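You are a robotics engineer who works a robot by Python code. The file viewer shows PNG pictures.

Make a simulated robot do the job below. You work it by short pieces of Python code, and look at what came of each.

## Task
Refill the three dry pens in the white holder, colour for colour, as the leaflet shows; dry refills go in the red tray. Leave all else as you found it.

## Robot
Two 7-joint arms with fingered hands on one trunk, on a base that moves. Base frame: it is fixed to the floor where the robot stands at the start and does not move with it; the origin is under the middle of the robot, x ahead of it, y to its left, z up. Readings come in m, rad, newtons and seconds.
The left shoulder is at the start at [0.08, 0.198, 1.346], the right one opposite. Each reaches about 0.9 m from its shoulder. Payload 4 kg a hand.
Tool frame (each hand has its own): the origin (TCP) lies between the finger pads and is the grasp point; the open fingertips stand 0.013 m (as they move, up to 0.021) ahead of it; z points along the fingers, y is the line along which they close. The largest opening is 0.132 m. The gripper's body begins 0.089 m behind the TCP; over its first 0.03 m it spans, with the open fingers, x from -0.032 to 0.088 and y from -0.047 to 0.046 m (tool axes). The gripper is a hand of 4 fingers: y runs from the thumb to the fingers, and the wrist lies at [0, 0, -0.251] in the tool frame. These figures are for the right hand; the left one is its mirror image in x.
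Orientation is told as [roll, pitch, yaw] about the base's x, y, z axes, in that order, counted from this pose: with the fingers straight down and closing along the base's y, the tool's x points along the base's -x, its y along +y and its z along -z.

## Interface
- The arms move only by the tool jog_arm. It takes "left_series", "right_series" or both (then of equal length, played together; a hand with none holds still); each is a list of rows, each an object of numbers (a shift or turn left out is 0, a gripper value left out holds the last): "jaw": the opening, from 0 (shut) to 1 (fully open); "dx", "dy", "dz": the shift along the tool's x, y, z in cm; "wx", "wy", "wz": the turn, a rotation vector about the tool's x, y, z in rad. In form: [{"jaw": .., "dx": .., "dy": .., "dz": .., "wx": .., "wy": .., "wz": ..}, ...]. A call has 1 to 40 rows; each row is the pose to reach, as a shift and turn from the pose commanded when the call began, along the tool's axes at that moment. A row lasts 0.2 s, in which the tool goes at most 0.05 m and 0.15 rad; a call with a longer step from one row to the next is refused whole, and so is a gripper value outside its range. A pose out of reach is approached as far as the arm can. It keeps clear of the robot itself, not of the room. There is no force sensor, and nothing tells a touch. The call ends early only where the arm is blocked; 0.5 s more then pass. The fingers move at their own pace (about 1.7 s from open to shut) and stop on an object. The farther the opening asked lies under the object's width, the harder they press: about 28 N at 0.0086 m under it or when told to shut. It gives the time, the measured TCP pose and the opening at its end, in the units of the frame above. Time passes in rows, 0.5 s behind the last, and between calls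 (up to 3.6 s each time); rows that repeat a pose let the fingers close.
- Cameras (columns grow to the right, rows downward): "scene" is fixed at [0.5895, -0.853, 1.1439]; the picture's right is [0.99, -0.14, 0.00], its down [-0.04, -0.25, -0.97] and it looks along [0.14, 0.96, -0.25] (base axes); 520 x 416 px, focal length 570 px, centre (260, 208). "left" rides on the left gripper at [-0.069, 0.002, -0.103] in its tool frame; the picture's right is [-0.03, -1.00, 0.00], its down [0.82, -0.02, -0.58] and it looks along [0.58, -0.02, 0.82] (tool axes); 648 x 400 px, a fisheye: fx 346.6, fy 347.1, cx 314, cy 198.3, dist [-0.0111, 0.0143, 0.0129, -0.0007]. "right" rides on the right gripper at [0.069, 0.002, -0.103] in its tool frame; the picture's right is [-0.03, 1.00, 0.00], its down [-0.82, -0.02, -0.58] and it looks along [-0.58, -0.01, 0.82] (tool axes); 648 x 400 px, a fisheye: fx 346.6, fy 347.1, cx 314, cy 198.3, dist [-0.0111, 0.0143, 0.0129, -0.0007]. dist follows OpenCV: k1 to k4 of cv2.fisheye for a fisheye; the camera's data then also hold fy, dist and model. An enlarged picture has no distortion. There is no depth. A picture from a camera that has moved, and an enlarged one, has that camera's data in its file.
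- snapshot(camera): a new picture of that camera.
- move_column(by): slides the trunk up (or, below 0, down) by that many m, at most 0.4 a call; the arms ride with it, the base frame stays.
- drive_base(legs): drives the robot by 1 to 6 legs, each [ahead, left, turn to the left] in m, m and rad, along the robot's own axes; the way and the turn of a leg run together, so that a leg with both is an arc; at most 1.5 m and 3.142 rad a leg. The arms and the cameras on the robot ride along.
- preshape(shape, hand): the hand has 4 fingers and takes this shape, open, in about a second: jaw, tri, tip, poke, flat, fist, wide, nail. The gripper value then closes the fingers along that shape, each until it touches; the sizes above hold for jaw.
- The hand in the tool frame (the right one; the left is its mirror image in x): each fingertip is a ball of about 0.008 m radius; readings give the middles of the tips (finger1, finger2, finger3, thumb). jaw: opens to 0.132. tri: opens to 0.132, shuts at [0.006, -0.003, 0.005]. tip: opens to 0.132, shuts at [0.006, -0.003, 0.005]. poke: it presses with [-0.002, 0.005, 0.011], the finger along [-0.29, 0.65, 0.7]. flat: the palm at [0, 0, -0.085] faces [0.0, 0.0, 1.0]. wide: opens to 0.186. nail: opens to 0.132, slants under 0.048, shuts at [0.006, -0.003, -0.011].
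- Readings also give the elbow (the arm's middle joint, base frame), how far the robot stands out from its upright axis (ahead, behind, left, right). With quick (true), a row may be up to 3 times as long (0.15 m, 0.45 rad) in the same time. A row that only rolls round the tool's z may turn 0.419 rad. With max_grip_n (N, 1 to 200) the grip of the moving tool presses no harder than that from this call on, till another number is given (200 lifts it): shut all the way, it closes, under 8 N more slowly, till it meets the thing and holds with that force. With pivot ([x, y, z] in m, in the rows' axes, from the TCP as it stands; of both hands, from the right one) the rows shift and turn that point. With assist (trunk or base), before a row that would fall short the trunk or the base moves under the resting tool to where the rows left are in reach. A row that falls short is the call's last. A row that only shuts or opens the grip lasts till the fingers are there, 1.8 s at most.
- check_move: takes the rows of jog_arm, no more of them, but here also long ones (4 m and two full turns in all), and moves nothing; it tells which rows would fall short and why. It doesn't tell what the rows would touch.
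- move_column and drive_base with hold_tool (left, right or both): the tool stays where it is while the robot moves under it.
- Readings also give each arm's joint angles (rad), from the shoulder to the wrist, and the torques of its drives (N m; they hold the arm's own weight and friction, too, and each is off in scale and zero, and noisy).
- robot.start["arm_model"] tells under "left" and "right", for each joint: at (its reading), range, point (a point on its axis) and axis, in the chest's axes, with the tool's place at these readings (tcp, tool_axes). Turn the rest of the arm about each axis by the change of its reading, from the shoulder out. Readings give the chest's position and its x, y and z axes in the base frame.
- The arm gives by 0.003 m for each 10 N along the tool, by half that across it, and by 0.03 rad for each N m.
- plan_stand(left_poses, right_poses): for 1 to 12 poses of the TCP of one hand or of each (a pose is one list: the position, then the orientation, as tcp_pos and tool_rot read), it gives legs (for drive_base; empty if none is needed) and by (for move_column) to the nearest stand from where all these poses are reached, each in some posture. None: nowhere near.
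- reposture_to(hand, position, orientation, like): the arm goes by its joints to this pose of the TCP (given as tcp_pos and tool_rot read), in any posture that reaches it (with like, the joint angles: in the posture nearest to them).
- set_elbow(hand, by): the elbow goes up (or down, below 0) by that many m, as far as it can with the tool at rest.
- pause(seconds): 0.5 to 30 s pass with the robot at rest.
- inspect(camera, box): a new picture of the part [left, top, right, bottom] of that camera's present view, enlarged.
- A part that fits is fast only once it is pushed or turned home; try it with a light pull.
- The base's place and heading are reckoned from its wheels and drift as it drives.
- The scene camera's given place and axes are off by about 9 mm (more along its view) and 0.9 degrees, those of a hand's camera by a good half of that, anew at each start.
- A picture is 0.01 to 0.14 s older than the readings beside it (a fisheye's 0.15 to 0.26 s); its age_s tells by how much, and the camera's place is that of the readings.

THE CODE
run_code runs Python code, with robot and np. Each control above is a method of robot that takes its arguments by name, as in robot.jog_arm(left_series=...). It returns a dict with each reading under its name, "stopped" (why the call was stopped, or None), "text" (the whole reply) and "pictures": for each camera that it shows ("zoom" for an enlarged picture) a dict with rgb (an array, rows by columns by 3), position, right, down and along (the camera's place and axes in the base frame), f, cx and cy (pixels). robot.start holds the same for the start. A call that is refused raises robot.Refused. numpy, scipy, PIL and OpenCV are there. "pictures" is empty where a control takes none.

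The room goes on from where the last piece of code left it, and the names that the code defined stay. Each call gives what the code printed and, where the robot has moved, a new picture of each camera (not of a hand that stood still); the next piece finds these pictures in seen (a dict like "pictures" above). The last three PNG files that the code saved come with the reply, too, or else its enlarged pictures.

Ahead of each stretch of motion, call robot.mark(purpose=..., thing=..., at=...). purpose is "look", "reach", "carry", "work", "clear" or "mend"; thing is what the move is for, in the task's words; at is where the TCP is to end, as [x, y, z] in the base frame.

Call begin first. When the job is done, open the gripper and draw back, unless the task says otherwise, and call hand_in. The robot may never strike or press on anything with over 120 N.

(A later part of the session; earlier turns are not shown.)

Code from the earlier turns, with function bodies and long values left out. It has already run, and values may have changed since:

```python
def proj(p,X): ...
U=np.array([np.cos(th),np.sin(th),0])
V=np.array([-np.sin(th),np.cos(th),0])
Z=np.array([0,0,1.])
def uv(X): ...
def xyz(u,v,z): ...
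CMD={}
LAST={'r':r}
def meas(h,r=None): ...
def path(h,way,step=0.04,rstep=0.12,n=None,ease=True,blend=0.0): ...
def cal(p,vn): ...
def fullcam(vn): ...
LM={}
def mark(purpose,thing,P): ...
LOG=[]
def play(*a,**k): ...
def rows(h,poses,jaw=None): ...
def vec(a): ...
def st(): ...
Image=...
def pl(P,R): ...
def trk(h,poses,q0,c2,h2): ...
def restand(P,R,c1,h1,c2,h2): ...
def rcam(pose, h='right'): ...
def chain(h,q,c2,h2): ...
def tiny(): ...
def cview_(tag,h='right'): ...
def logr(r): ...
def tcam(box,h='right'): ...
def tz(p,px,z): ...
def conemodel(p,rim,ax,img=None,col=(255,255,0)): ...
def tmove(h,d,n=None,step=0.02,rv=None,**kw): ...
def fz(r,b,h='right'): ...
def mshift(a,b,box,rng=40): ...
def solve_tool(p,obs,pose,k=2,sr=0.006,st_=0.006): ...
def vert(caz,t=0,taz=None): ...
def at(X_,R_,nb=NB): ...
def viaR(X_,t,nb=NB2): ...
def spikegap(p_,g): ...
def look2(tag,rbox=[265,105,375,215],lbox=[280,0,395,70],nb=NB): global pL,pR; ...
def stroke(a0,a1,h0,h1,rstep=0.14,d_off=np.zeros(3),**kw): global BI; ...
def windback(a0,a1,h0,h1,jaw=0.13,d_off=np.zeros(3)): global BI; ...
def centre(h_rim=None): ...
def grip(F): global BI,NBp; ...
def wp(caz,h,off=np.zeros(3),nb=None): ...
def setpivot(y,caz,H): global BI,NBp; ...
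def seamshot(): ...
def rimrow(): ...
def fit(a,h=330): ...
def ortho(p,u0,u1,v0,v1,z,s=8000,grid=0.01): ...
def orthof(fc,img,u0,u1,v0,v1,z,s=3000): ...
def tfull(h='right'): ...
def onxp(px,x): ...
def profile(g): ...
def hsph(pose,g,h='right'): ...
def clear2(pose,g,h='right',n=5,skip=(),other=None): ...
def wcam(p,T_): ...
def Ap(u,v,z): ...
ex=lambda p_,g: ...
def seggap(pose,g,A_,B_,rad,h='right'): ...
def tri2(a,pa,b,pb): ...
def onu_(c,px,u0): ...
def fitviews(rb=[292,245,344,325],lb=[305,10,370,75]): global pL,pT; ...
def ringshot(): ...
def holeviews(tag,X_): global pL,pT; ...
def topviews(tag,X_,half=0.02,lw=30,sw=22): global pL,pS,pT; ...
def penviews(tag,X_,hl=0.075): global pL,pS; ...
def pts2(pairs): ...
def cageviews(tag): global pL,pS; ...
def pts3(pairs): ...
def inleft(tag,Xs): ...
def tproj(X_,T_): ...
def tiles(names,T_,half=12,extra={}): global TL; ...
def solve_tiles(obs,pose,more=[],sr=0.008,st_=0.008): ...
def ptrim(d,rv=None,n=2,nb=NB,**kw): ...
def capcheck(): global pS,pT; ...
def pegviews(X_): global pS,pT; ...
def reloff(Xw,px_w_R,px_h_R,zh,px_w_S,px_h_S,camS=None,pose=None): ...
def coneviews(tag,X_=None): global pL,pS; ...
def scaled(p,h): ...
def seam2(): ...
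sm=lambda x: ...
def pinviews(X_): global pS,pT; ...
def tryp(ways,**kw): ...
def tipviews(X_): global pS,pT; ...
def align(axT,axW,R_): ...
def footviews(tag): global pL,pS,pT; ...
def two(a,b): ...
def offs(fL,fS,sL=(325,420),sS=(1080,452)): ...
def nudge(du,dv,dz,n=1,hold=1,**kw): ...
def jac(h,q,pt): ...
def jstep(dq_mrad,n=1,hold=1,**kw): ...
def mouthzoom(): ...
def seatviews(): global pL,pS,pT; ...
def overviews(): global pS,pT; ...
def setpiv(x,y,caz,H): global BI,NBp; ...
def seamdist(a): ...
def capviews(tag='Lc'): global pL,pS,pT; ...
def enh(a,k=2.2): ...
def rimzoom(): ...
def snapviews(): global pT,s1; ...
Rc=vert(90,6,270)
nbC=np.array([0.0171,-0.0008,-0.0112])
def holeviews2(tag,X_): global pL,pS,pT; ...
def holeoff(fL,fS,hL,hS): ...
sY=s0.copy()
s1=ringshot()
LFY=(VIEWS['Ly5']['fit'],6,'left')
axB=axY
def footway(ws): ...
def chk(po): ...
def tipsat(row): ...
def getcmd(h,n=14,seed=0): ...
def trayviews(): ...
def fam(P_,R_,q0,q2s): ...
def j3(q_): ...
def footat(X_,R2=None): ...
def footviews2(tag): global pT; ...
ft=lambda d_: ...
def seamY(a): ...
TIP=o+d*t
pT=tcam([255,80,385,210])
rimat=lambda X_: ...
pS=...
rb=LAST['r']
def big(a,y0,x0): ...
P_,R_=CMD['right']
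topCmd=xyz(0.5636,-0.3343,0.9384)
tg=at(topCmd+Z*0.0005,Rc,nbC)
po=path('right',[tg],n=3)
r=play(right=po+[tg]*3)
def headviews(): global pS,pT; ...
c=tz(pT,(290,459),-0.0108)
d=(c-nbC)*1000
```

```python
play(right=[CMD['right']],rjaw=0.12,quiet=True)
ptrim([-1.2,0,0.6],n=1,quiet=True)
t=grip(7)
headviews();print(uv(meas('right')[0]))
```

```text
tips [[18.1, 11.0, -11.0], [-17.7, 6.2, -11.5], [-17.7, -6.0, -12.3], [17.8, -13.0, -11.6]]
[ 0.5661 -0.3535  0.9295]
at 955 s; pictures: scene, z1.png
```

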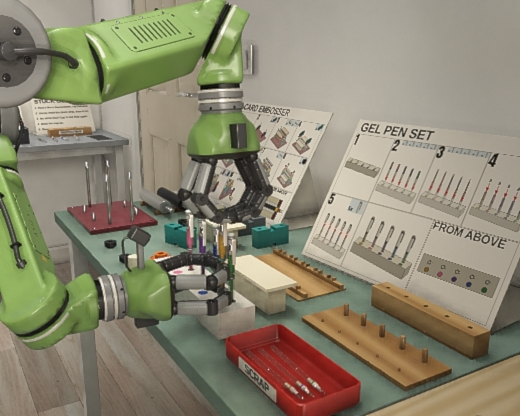

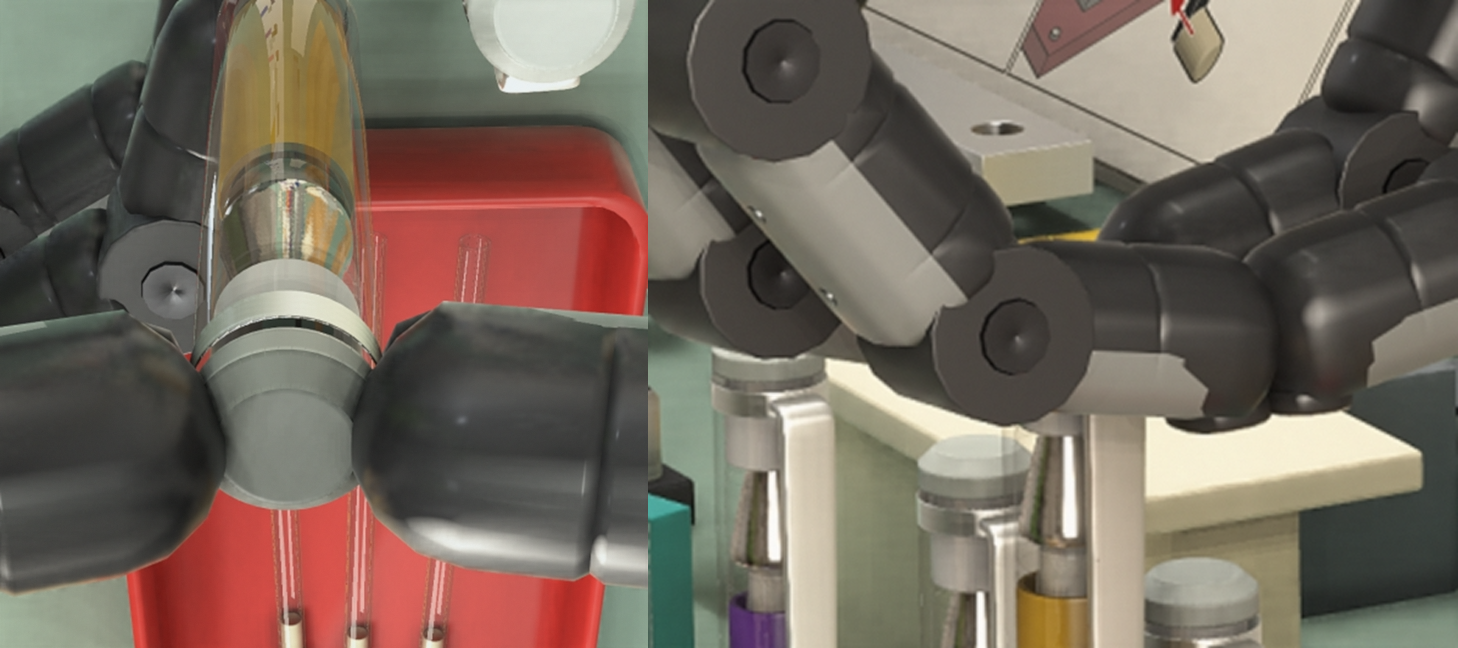

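```python
PL,RL=CMD['left'];tgL=(PL-U*0.068,RL)
mark('clear','barrel of the yellow pen',tgL[0])
play(left=[(PL,RL)],ljaw=0.2,quiet=True)
po=path('left',[tgL],n=5)
r=play(left=po+[tgL]*2)
FOOT=xyz(0.566,-0.3343,0.8006)
penviews('y7a',FOOT)
pT=tcam([255,80,385,210]);Image.fromarray(pT['rgb']).save('z2.png')
```

```text
left t 958.3 uvz [ 0.5031 -0.3331  0.8447] err mm(uvz) [ 2.1  5.4 -0.1] rot err [ 0.002 -0.003  0.002] gap 0.024
  tips [[-0.0171, 0.0203, -0.0108], [0.0177, 0.0215, -0.0094], [0.018, -0.0205, -0.0108], [-0.0177, -0.0212, -0.0113]] 
  q [-1.658, -0.12, 0.482, 0.494, 0.962, 1.955, 0.091] chest [0.2718, -0.1427, 1.3834]
at 958 s; pictures: scene, left, z1.png, z2.png
```

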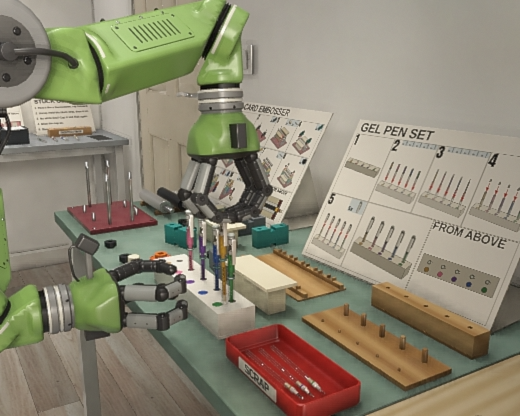

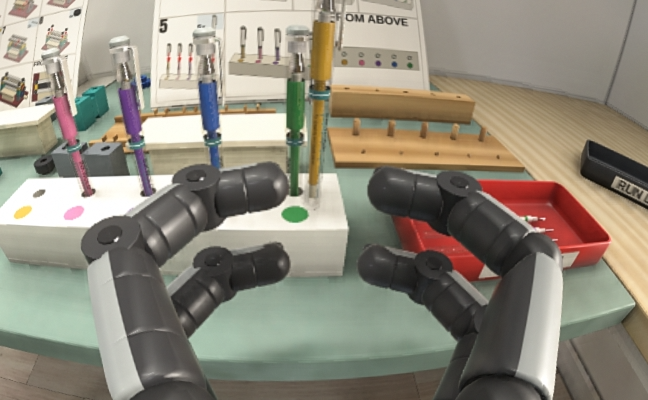

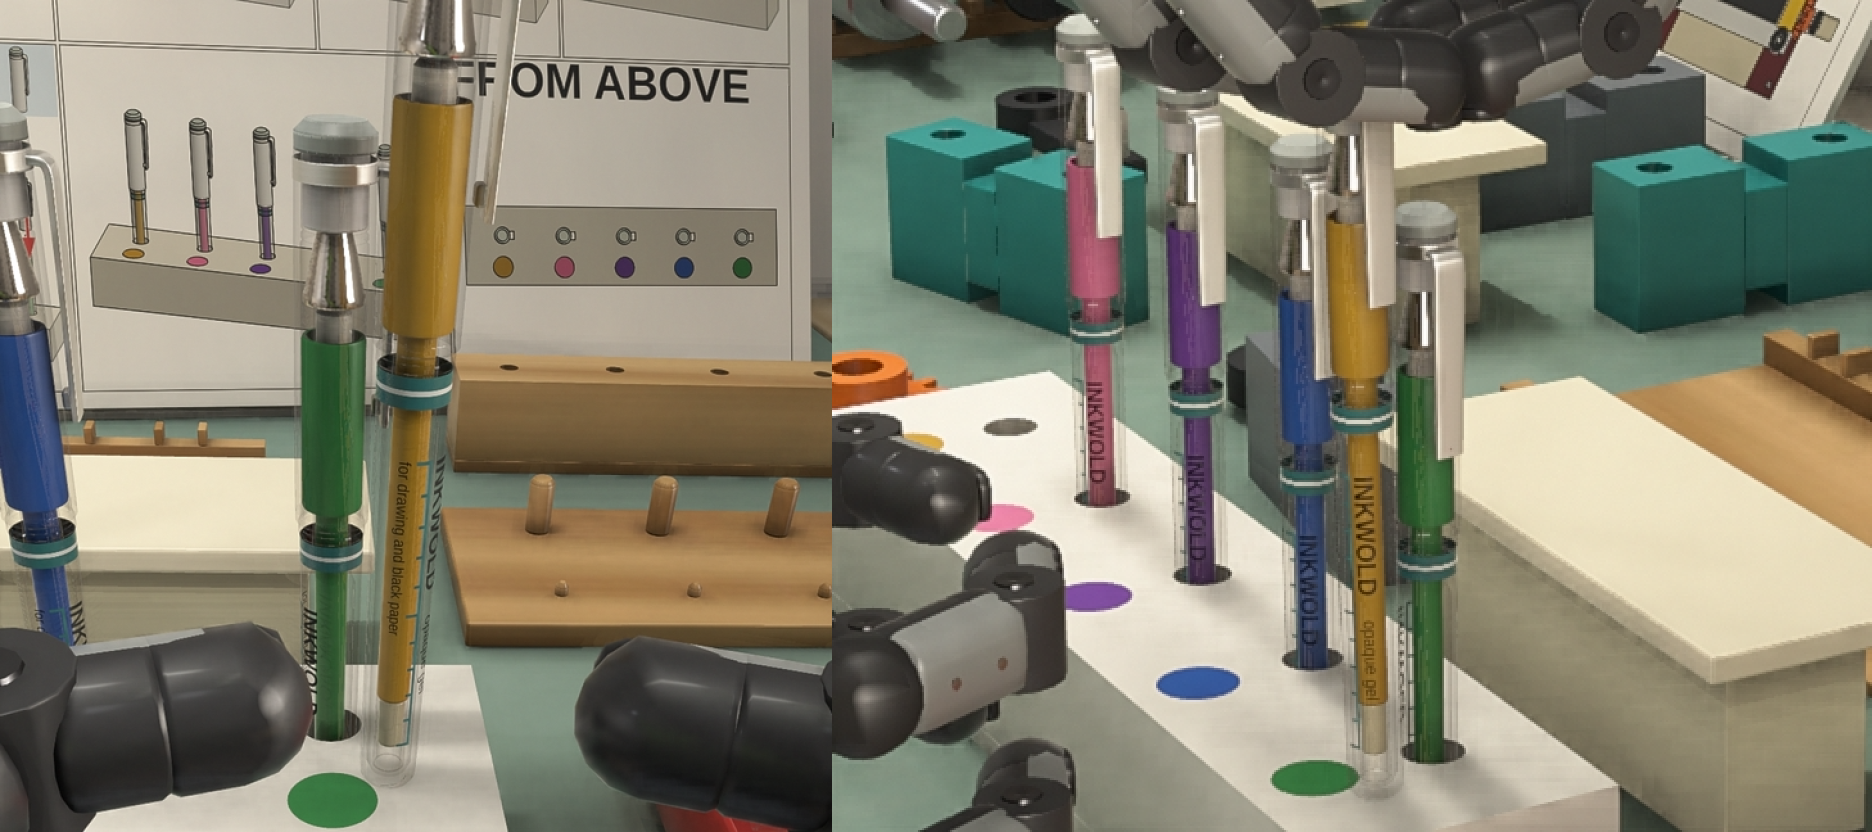

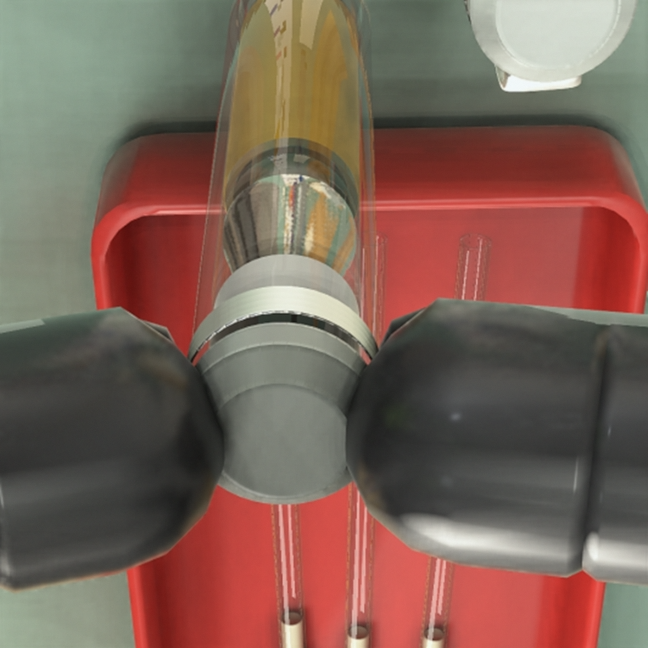

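```python
Xs=pts2([((433,98),(1356,224)),((414,385),(1362,413)),((389,762),(1376,768))])
ax=Xs[0]-Xs[2];print(np.linalg.norm(ax));ax/=np.linalg.norm(ax);print(np.round([ax@U,ax@V,ax[2]],4),uv(LM['holey']))
P_,R_=CMD['right'];BIh=vec([1.3,-0.2,-0.3])/1000
footW=Xs[2]-ax*0.003
fP=R_.T@(footW-BIh-P_);print('foot in tool',(fP*1000).round(1));axT=R_.T@-ax
Rh=align(axT,-Z,R_)
fa=lambda X_:(X_-BIh-Rh@fP,Rh)
hov=fa(LM['holey']+Z*0.005)
po=path('right',[(P_+Z*0.008+vec([-0.002,0,0]),R_),fa(xyz(0.562,-0.30,0.811)),fa(xyz(0.562,-0.16,0.811)),fa(xyz(0.574,-0.128,0.811)),fa(LM['holey']+Z*0.009),hov],step=0.018,blend=0.5)
c2,h2,q=st();Q,E=trk('right',po,q['right'],c2,h2);print(len(po),chk(po)[:60],Q[-1].round(2))
print([uv(p[0]+p[1]@fP).round(3).tolist() for p in po])
LFY2=(CMD['left'],0.2,'left');print(LFY[1:],[min(clear2(p,0.04,n=1,other=LFY2).values()) for p in po])
```

```text
[ 0.566  -0.3349  0.908 ] 2.06
[ 0.5669 -0.3341  0.8723] 0.23
[ 0.5687 -0.333   0.8043] 1.02
0.10380682946335816
[-0.0257 -0.0186  0.9995] [ 0.5864 -0.1232  0.8007]
foot in tool [ 34.9   3.1 124.6]
17 every row is in reach
right fingertips at the last pose, as  [-0.81 -0.14  1.27  0.57  0.76 -2.28  1.6 ]
[[0.567, -0.333, 0.804], [0.566, -0.329, 0.808], [0.564, -0.319, 0.81], [0.561, -0.303, 0.811], [0.561, -0.286, 0.811], [0.561, -0.269, 0.811], [0.561, -0.252, 0.811], [0.561, -0.235, 0.811], [0.561, -0.217, 0.811], [0.561, -0.2, 0.811], [0.561, -0.183, 0.811], [0.561, -0.165, 0.811], [0.565, -0.149, 0.811], [0.571, -0.133, 0.811], [0.579, -0.125, 0.81], [0.585, -0.123, 0.808], [0.585, -0.123, 0.806]]
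(6, 'left') [31.8, 36.0, 38.2, 40.9, 39.4, 39.4, 41.4, 39.4, 39.4, 39.4, 39.4, 39.3, 38.5, 37.8, 36.8, 35.0, 32.6]
at 958 s; pictures: scene
```

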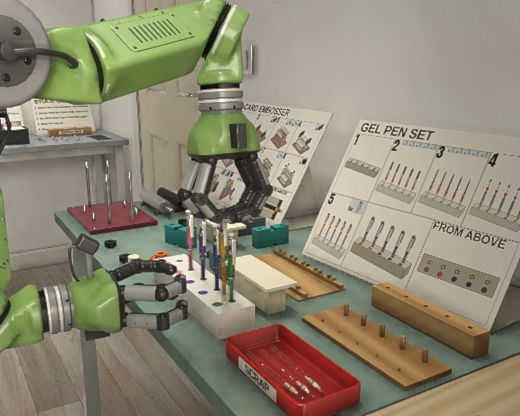

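```python
LFY2=(CMD['left'],24,'left');print([min(clear2(p,8,n=1,other=LFY2).values()) for p in po])
mark('carry','yellow pen',hov[0])
r=play(right=po+[hov]*3);print([l for l in r['text'].split('\n') if 'out of reach' in l])
holeviews2('y7b',LM['holey'])
pT2=tcam([255,80,385,210]);Image.fromarray(pT2['rgb']).save('z2.png')
```

```text
[30.4, 34.7, 36.8, 39.4, 37.8, 37.7, 39.9, 37.7, 37.7, 37.7, 37.7, 37.7, 37.3, 37.2, 36.2, 34.5, 32.2]
right t 962.8 uvz [ 0.5862 -0.143   0.9339] err mm(uvz) [ 1.  -0.8 -0.1] rot err [ 0.001 -0.001 -0.004] gap 0.0037
  tips [[0.0183, 0.0102, -0.0116], [-0.0177, 0.0062, -0.0115], [-0.0177, -0.006, -0.0123], [0.0178, -0.0127, -0.0106]] 
  q [-0.81, -0.157, 1.321, 0.527, 0.738, -2.251, 1.588] chest [0.2712, -0.1422, 1.3837]
[]
at 963 s; pictures: scene, right, z1.png, z2.png
```

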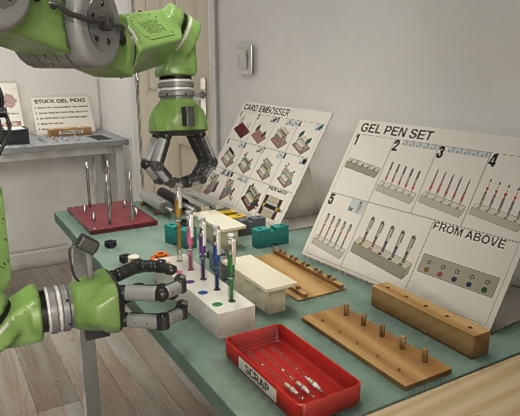

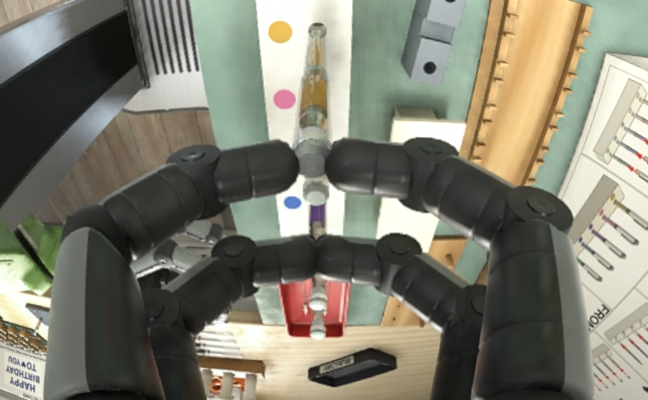

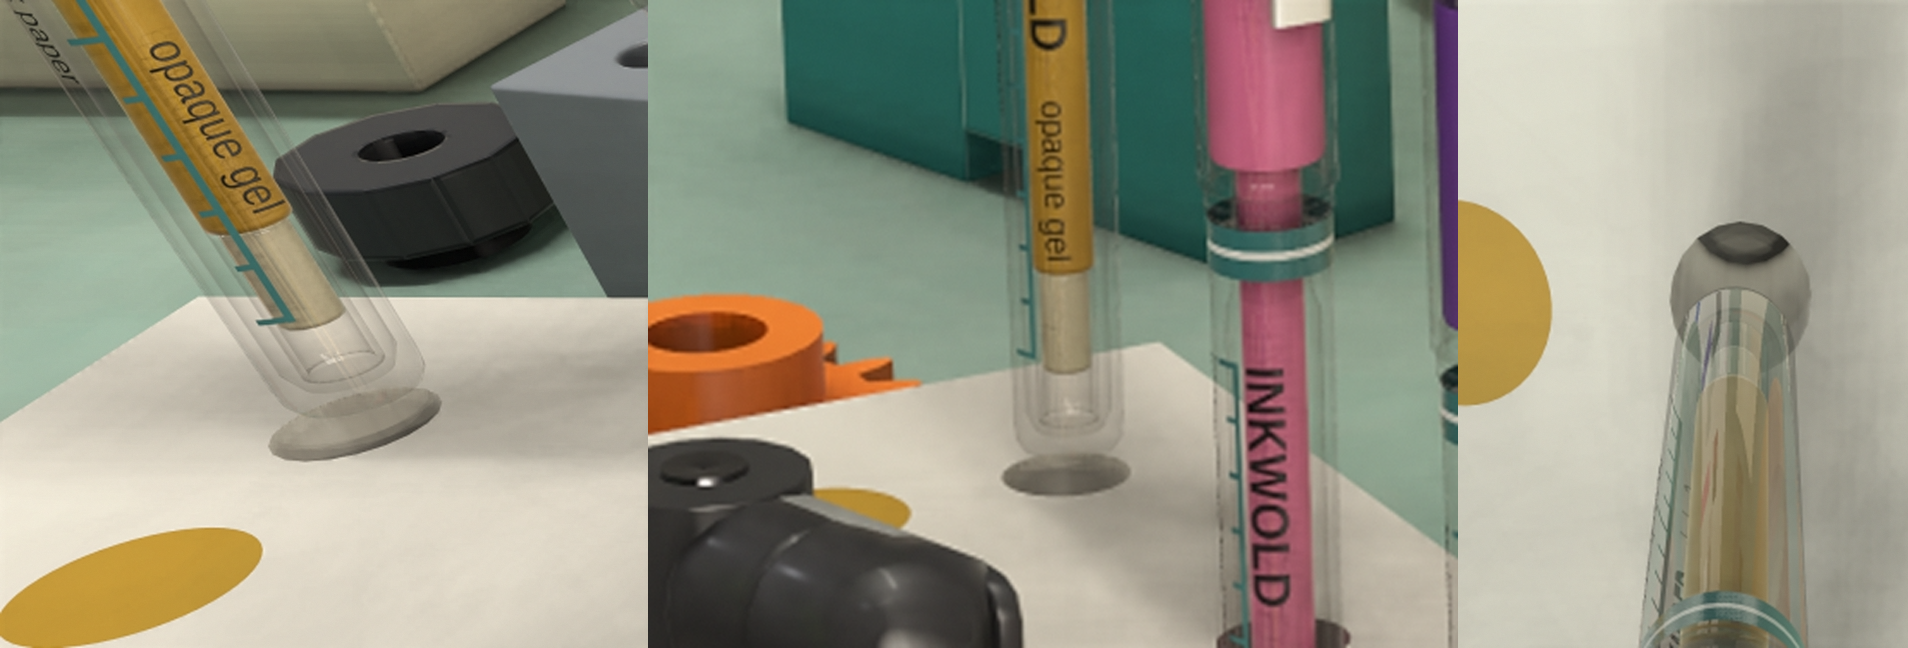

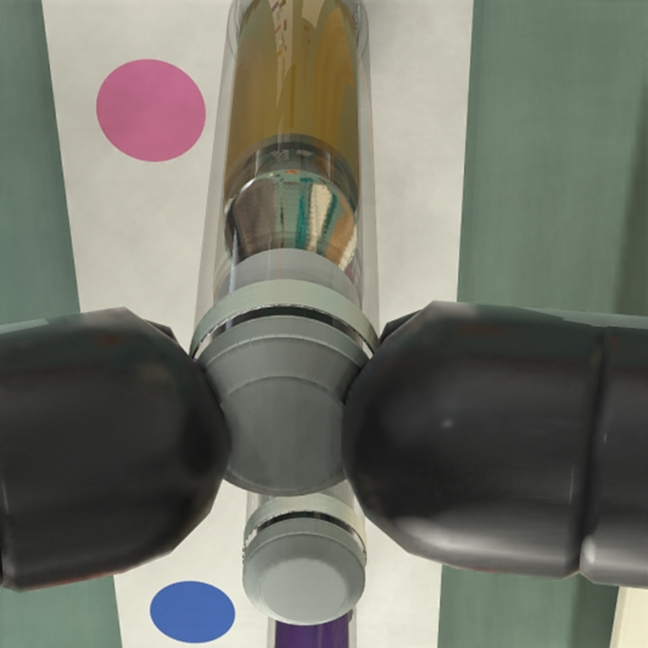

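```python
d=holeoff((346,366),(1069,418),(355,424),(1066,473))
x=reloff(LM['holey'],(1741-1358,293),(1734-1358,340),0.1255,(1066-648,473),(1069-648,435))
```

```text
refill foot minus hole [-0.73 -3.15  6.59] 0.21 0.01 [ 0.5868 -0.1229  0.8001]
held in tool [ 35.3   1.4 125.5] held minus target uvz [-0.54 -2.4   4.55] res 0.01
at 963 s; pictures: none, as the robot has not moved
```

```python
r=nudge(0.6,2.6,-2.2,n=2,hold=3)
holeviews2('y7c',LM['holey'])
```

```text
right t 963.9 uvz [ 0.5874 -0.1412  0.932 ] err mm(uvz) [ 1.5 -1.5  0.2] rot err [ 0.001 -0.001 -0.004] gap 0.0037
  tips [[0.0183, 0.0102, -0.0116], [-0.0177, 0.0062, -0.0115], [-0.0177, -0.006, -0.0123], [0.0178, -0.0127, -0.0106]] 
  q [-0.812, -0.147, 1.306, 0.524, 0.731, -2.241, 1.585] chest [0.2712, -0.1422, 1.3837]
at 964 s; pictures: scene, right, z1.png
```

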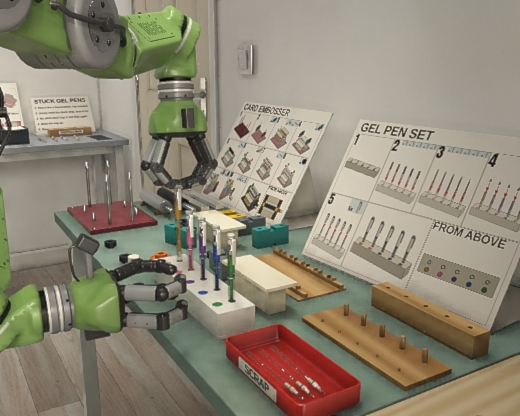

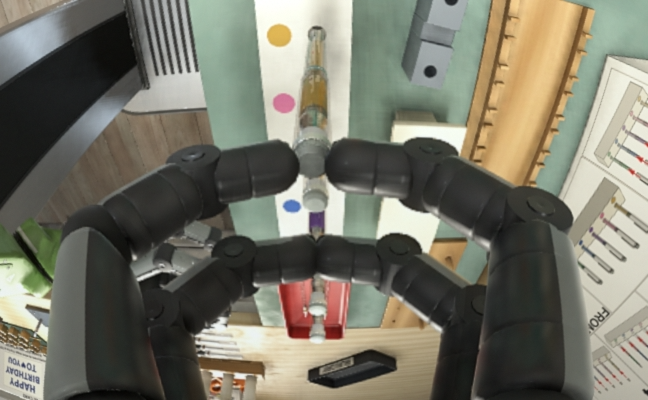

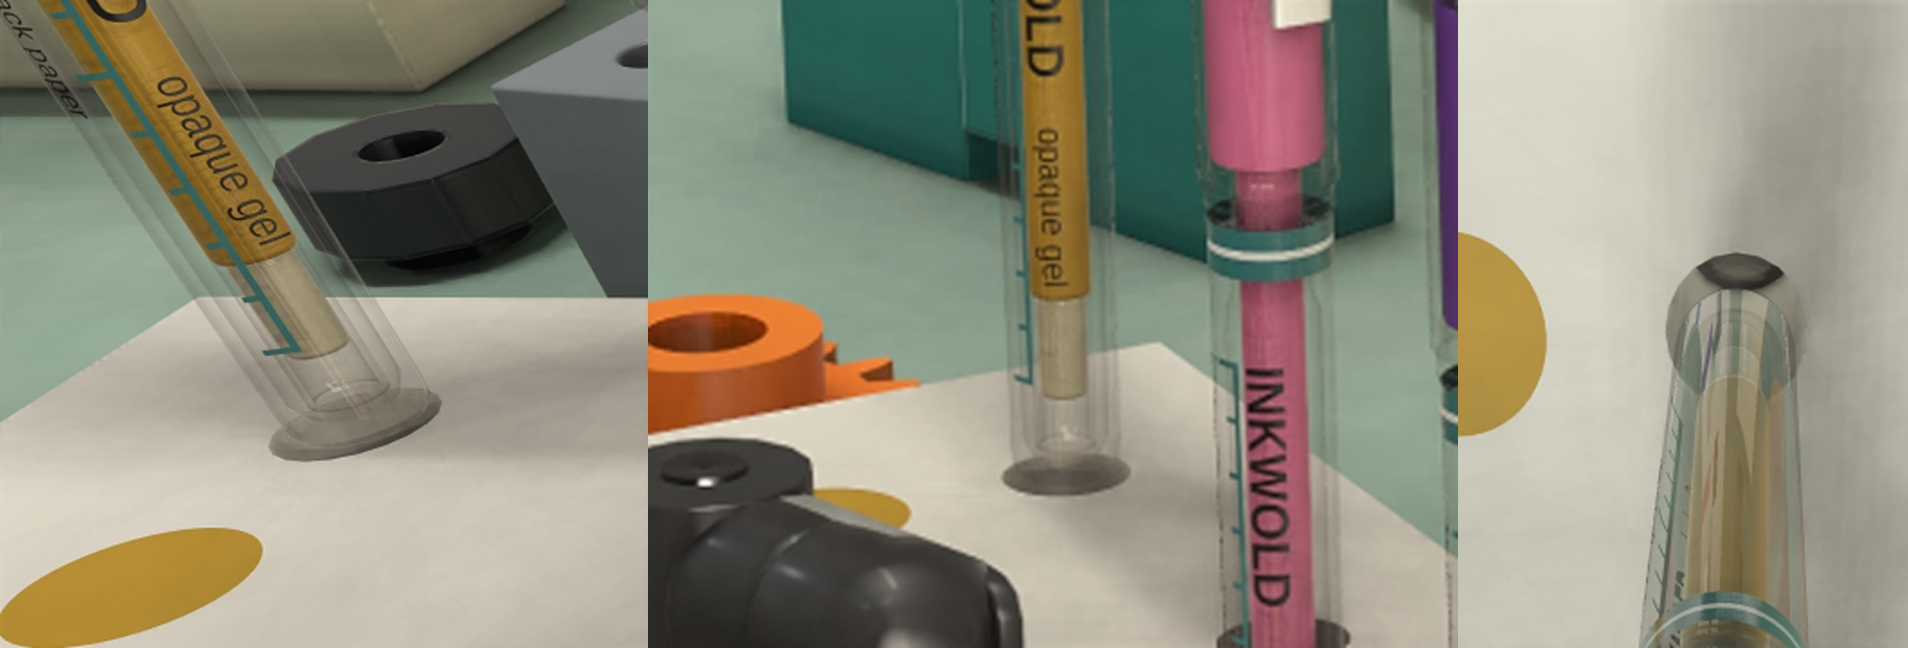

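```python
d=holeoff((351,396),(1067,444),(355,424),(1066,473))
P_,R_=CMD['right'];a=P_+vec([0.1,1.2,0])/1000;r0=LAST['r']
r=play(right=[(a,R_),(a-Z*0.002,R_),(a-Z*0.006,R_)]+[(a-Z*0.006,R_)]*2);print(fz(r,r0))
holeviews2('y7d',LM['holey'])
```

```text
refill foot minus hole [-0.51 -1.75  3.43] 0.08 0.01 [ 0.5868 -0.1229  0.8001]
right t 965.0 uvz [ 0.5875 -0.141   0.9263] err mm(uvz) [ 1.5 -2.5  0.5] rot err [ 0.002 -0.    -0.004] gap 0.0037
  tips [[0.0183, 0.0102, -0.0116], [-0.0177, 0.0062, -0.0115], [-0.0177, -0.006, -0.0123], [0.0178, -0.0127, -0.0106]] 
  q [-0.813, -0.14, 1.288, 0.524, 0.721, -2.222, 1.576] chest [0.2713, -0.1422, 1.3837]
[ 0.18 -0.61 -0.2   0.1   0.   -0.04 -0.01]
at 965 s; pictures: scene, right, z1.png
```

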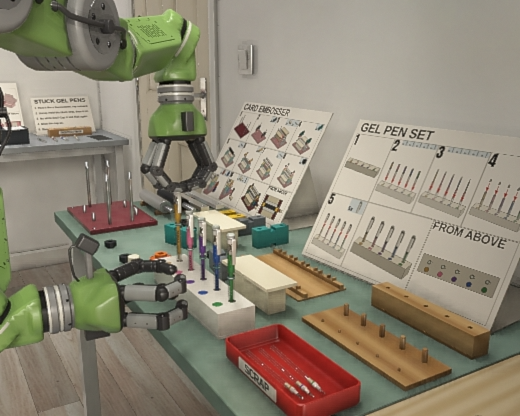

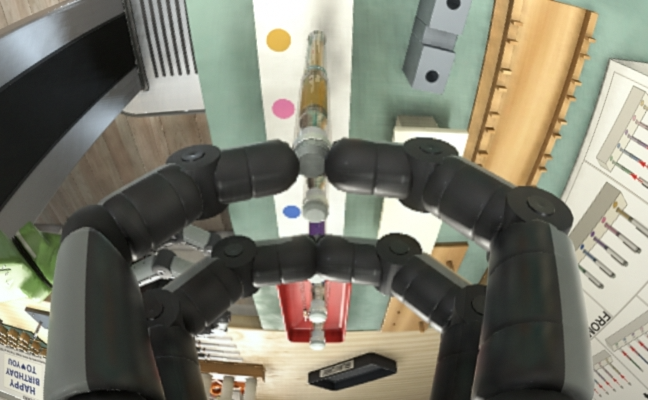

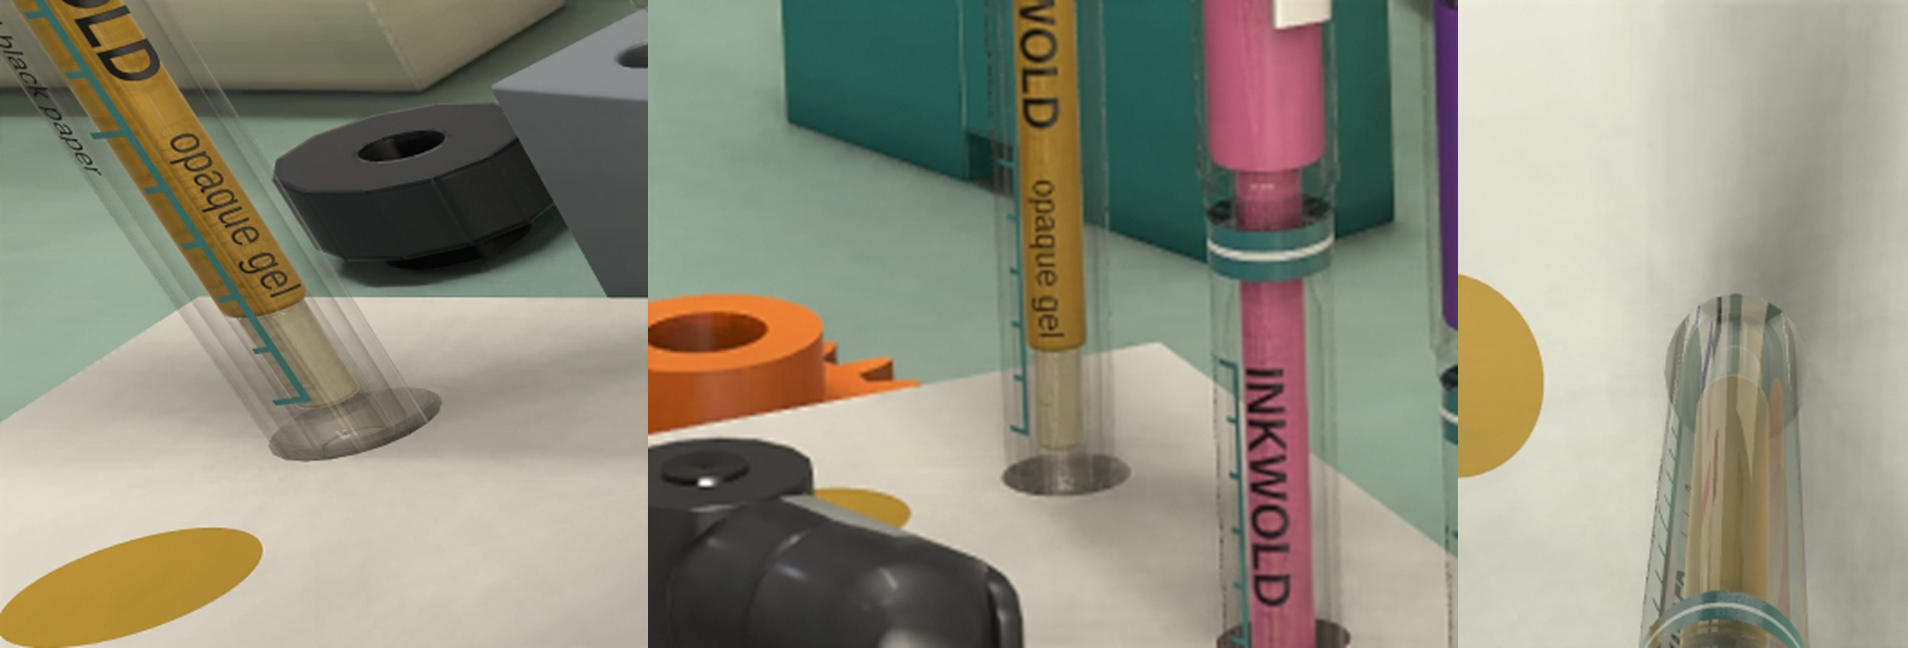

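```python
P_,R_=CMD['right'];r0=LAST['r']
po=[(P_-Z*d,R_) for d in (0.003,0.009,0.016,0.023,0.027,0.028)]
mark('carry','yellow pen',po[-1][0])
r=play(right=po+[po[-1]]*2);print(fz(r,r0))
a=robot.inspect(camera='scene',box=[150,180,255,300])['pictures']['zoom']['rgb']
b=robot.inspect(camera='left',box=[0,20,170,230])['pictures']['zoom']['rgb']
Image.fromarray(np.hstack([fit(a,800),fit(b,800)])).save('z1.png')
```

```text
right t 966.7 uvz [ 0.5876 -0.1397  0.8987] err mm(uvz) [ 1.7 -1.2  0.9] rot err [ 0.001 -0.001 -0.004] gap 0.0032
  tips [[0.0183, 0.0102, -0.0116], [-0.0177, 0.0062, -0.0115], [-0.0177, -0.006, -0.0123], [0.0178, -0.0127, -0.0106]] 
  q [-0.813, -0.115, 1.204, 0.529, 0.668, -2.135, 1.525] chest [0.2712, -0.1421, 1.3837]
[ 0.21  0.3  -0.01 -0.18  0.01  0.    0.01]
at 967 s; pictures: scene, right, z1.png
```

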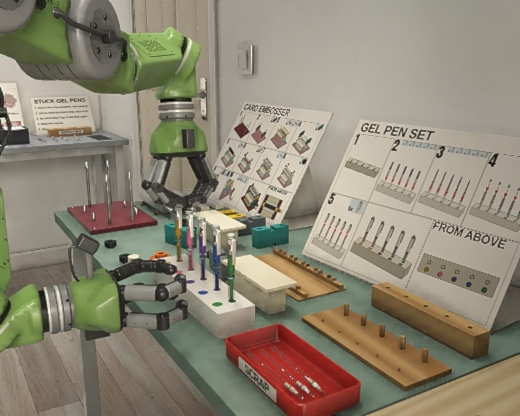

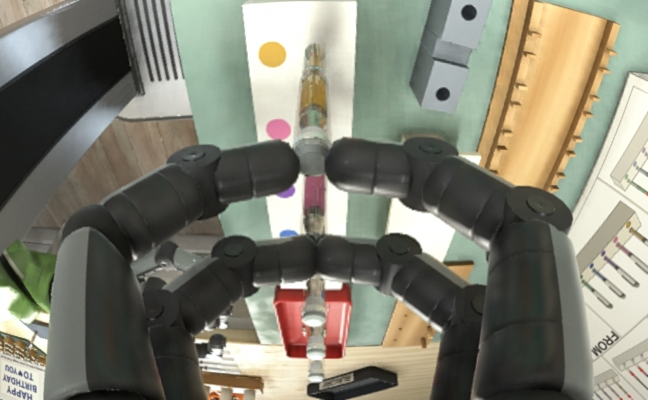

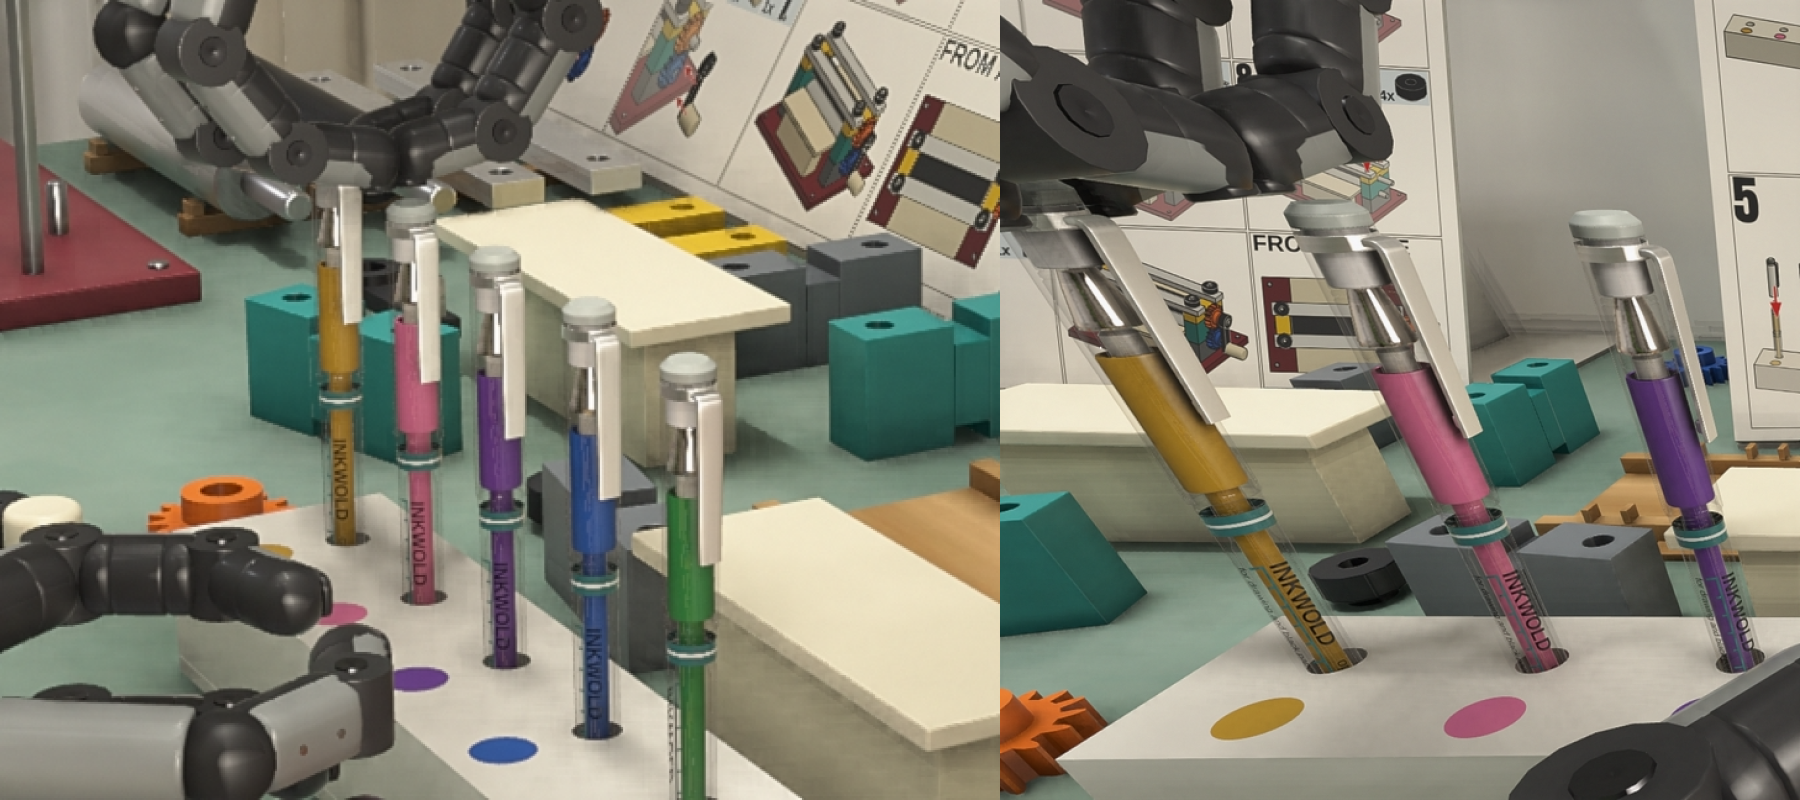

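```python
P_,R_=CMD['right'];a=(P_-Z*0.0015,R_)
mark('carry','yellow pen',a[0])
play(right=[a,a],quiet=True)
tgR=(a[0]+vec([-0.015,-0.01,0.10]),R_)
mark('clear','yellow pen',tgR[0])
r=play(right=[a],rjaw=0.17,quiet=True)
poR=path('right',[(a[0]+Z*0.03,R_),tgR],n=7,blend=0.3)
PL,RL=CMD['left'];tgL=(PL+vec([-0.02,0,0.035]),RL);poL=path('left',[tgL],n=7)
jR=[0.17,0.17,0.3,0.5,0.7,0.9,1.0];jL=[0.3,0.45,0.6,0.75,0.9,1.0,1.0]
o=robot.check_move(left_series=rows('left',poL,jL),right_series=rows('right',poR,jR));print(o['text'][:200])
c2,h2,q=st();print(trk('left',poL,q['left'],c2,h2)[0][-1].round(2),trk('right',poR,q['right'],c2,h2)[0][-1].round(2))
print([clear2(p,132*j,h='left',n=2) for p,j in zip(poL,jL)][::2],[clear2(p,132*j,n=2,other=(pl_,132*jl,'left')) for p,j,pl_,jl in zip(poR,jR,poL,jL)][::2])
a_=robot.inspect(camera='scene',box=[150,180,255,300])['pictures']['zoom']['rgb'];Image.fromarray(fit(a_,800)).save('z1.png')
```

```text
every row is in reach
left fingertips at the last pose, as now bent (base frame): [[0.556, -0.114, 0.897], [0.556, -0.115, 0.861], [0.568, -0.155, 0.861], [0.568, -0.155, 0.897]]
right fingertips at t
[-1.73 -0.25  0.64  0.6   0.95  2.04 -0.08] [-0.82 -0.25  1.57  0.47  0.86 -2.43  1.71]
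[{'holder': 51.1, 'table': 56.7}, {'holder': 56.1, 'tray': 59.1}, {'holder': 66.7, 'tray': 71.7}, {'holder': 74.8, 'blue': 79.8}] [{'pens': 7.0, 'holder': 101.3}, {'pens': 34.1, 'blue': 110.0}, {'pens': 66.0, 'blue': 120.9}, {'pens': 90.9, 'other': 123.2}]
at 969 s; pictures: scene, right, z1.png
```

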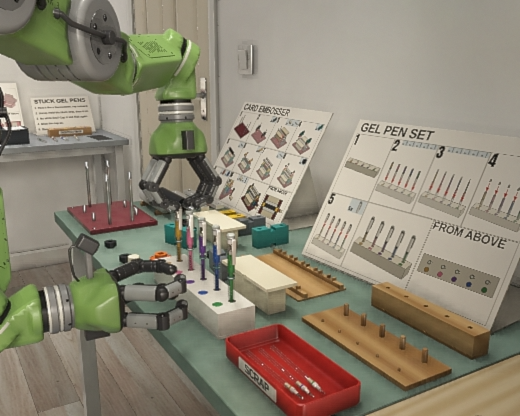

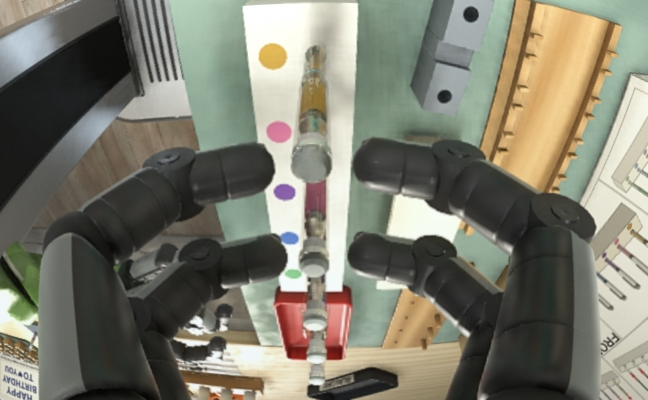

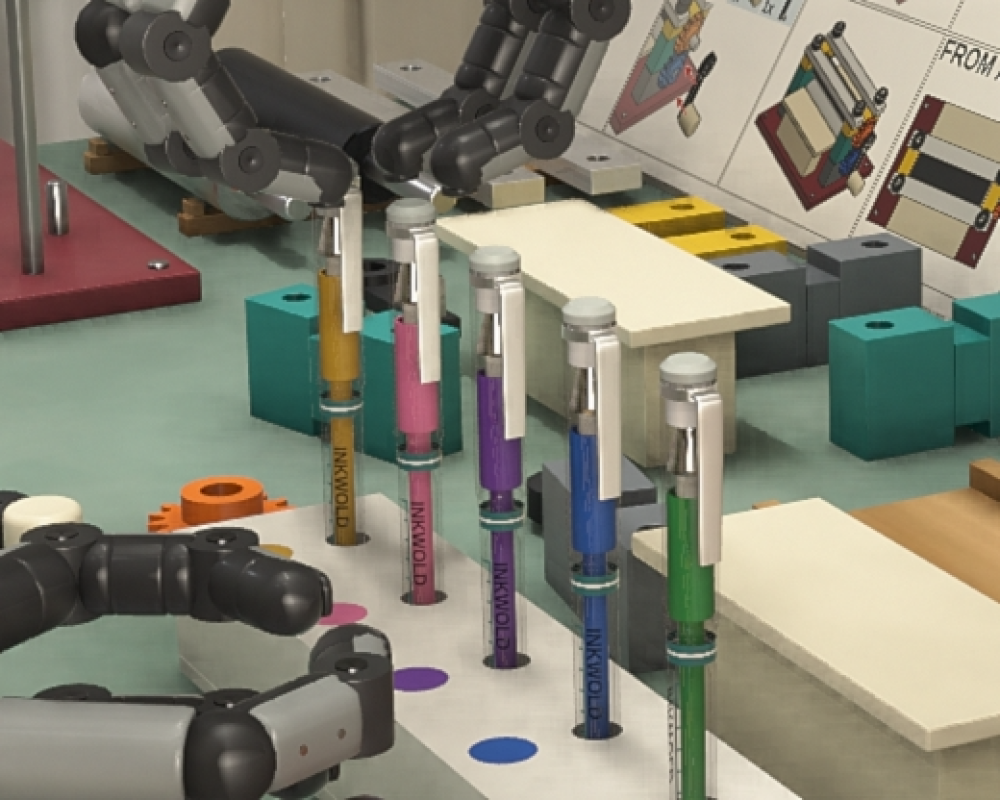

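```python
PL,RL=CMD['left'];poL=path('left',[(PL+vec([0,0,0.03]),RL)],n=7)
jR=[0.17,0.17,0.3,0.45,0.6,0.7,0.7];jL=[0.3,0.4,0.5,0.6,0.7,0.7,0.7]
o=robot.check_move(left_series=rows('left',poL,jL),right_series=rows('right',poR,jR));print(o['text'][:40]);assert 'every row is in reach' in o['text']
mark('clear','yellow pen',tgR[0])
r=play(left=poL+[poL[-1]]*2,right=poR+[poR[-1]]*2,ljaw=jL,rjaw=jR);print(r['left_joint torques'],r['right_joint torques'])
a_=robot.inspect(camera='scene',box=[155,195,255,315])['pictures']['zoom']['rgb']
b_=robot.inspect(camera='left',box=[0,20,360,260])['pictures']['zoom']['rgb']
Image.fromarray(np.hstack([fit(a_,720),fit(b_,720)])[:,:1990]).save('z1.png')
a_=robot.inspect(camera='scene',box=[215,270,500,416])['pictures']['zoom']['rgb']
b_=robot.inspect(camera='right',box=[250,0,390,330])['pictures']['zoom']['rgb']
Image.fromarray(np.hstack([fit(a_,720),fit(b_,720)])[:,:1990]).save('z2.png')
```

```text
every row is in reach
left fingertips at
left t 971.5 uvz [ 0.5034 -0.3324  0.8741] err mm(uvz) [ 2.4  6.1 -0.7] rot err [ 0.001 -0.002  0.002] gap 0.0915
  tips [[-0.018, 0.0541, 0.0046], [0.0177, 0.0544, 0.005], [0.0183, -0.0544, 0.0049], [-0.0179, -0.0532, 0.0047]] 
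  q [-1.66, -0.267, 0.627, 0.613, 0.956, 1.962, -0.028] chest [0.2712, -0.1421, 1.3837]
right t 971.5 uvz [ 0.5724 -0.1485  0.9965] err mm(uvz) [ 1.5 -0.1  0.2] rot err [ 0.     0.002 -0.006] gap 0.0911
  tips [[0.018, 0.0544, 0.0052], [-0.0182, 0.0541, 0.0055], [-0.0174, -0.0541, 0.0049], [0.0186, -0.0543, 0.0046]] 
  q [-0.824, -0.248, 1.585, 0.45, 0.857, -2.426, 1.716] chest [0.2712, -0.1421, 1.3837]
[0.21, 5.43, 6.48, 3.86, -0.62, -0.16, 0.02] [0.94, 9.65, 11.83, 5.11, 0.04, -0.05, 0.16]
at 972 s; pictures: scene, right, left, z1.png, z2.png
```

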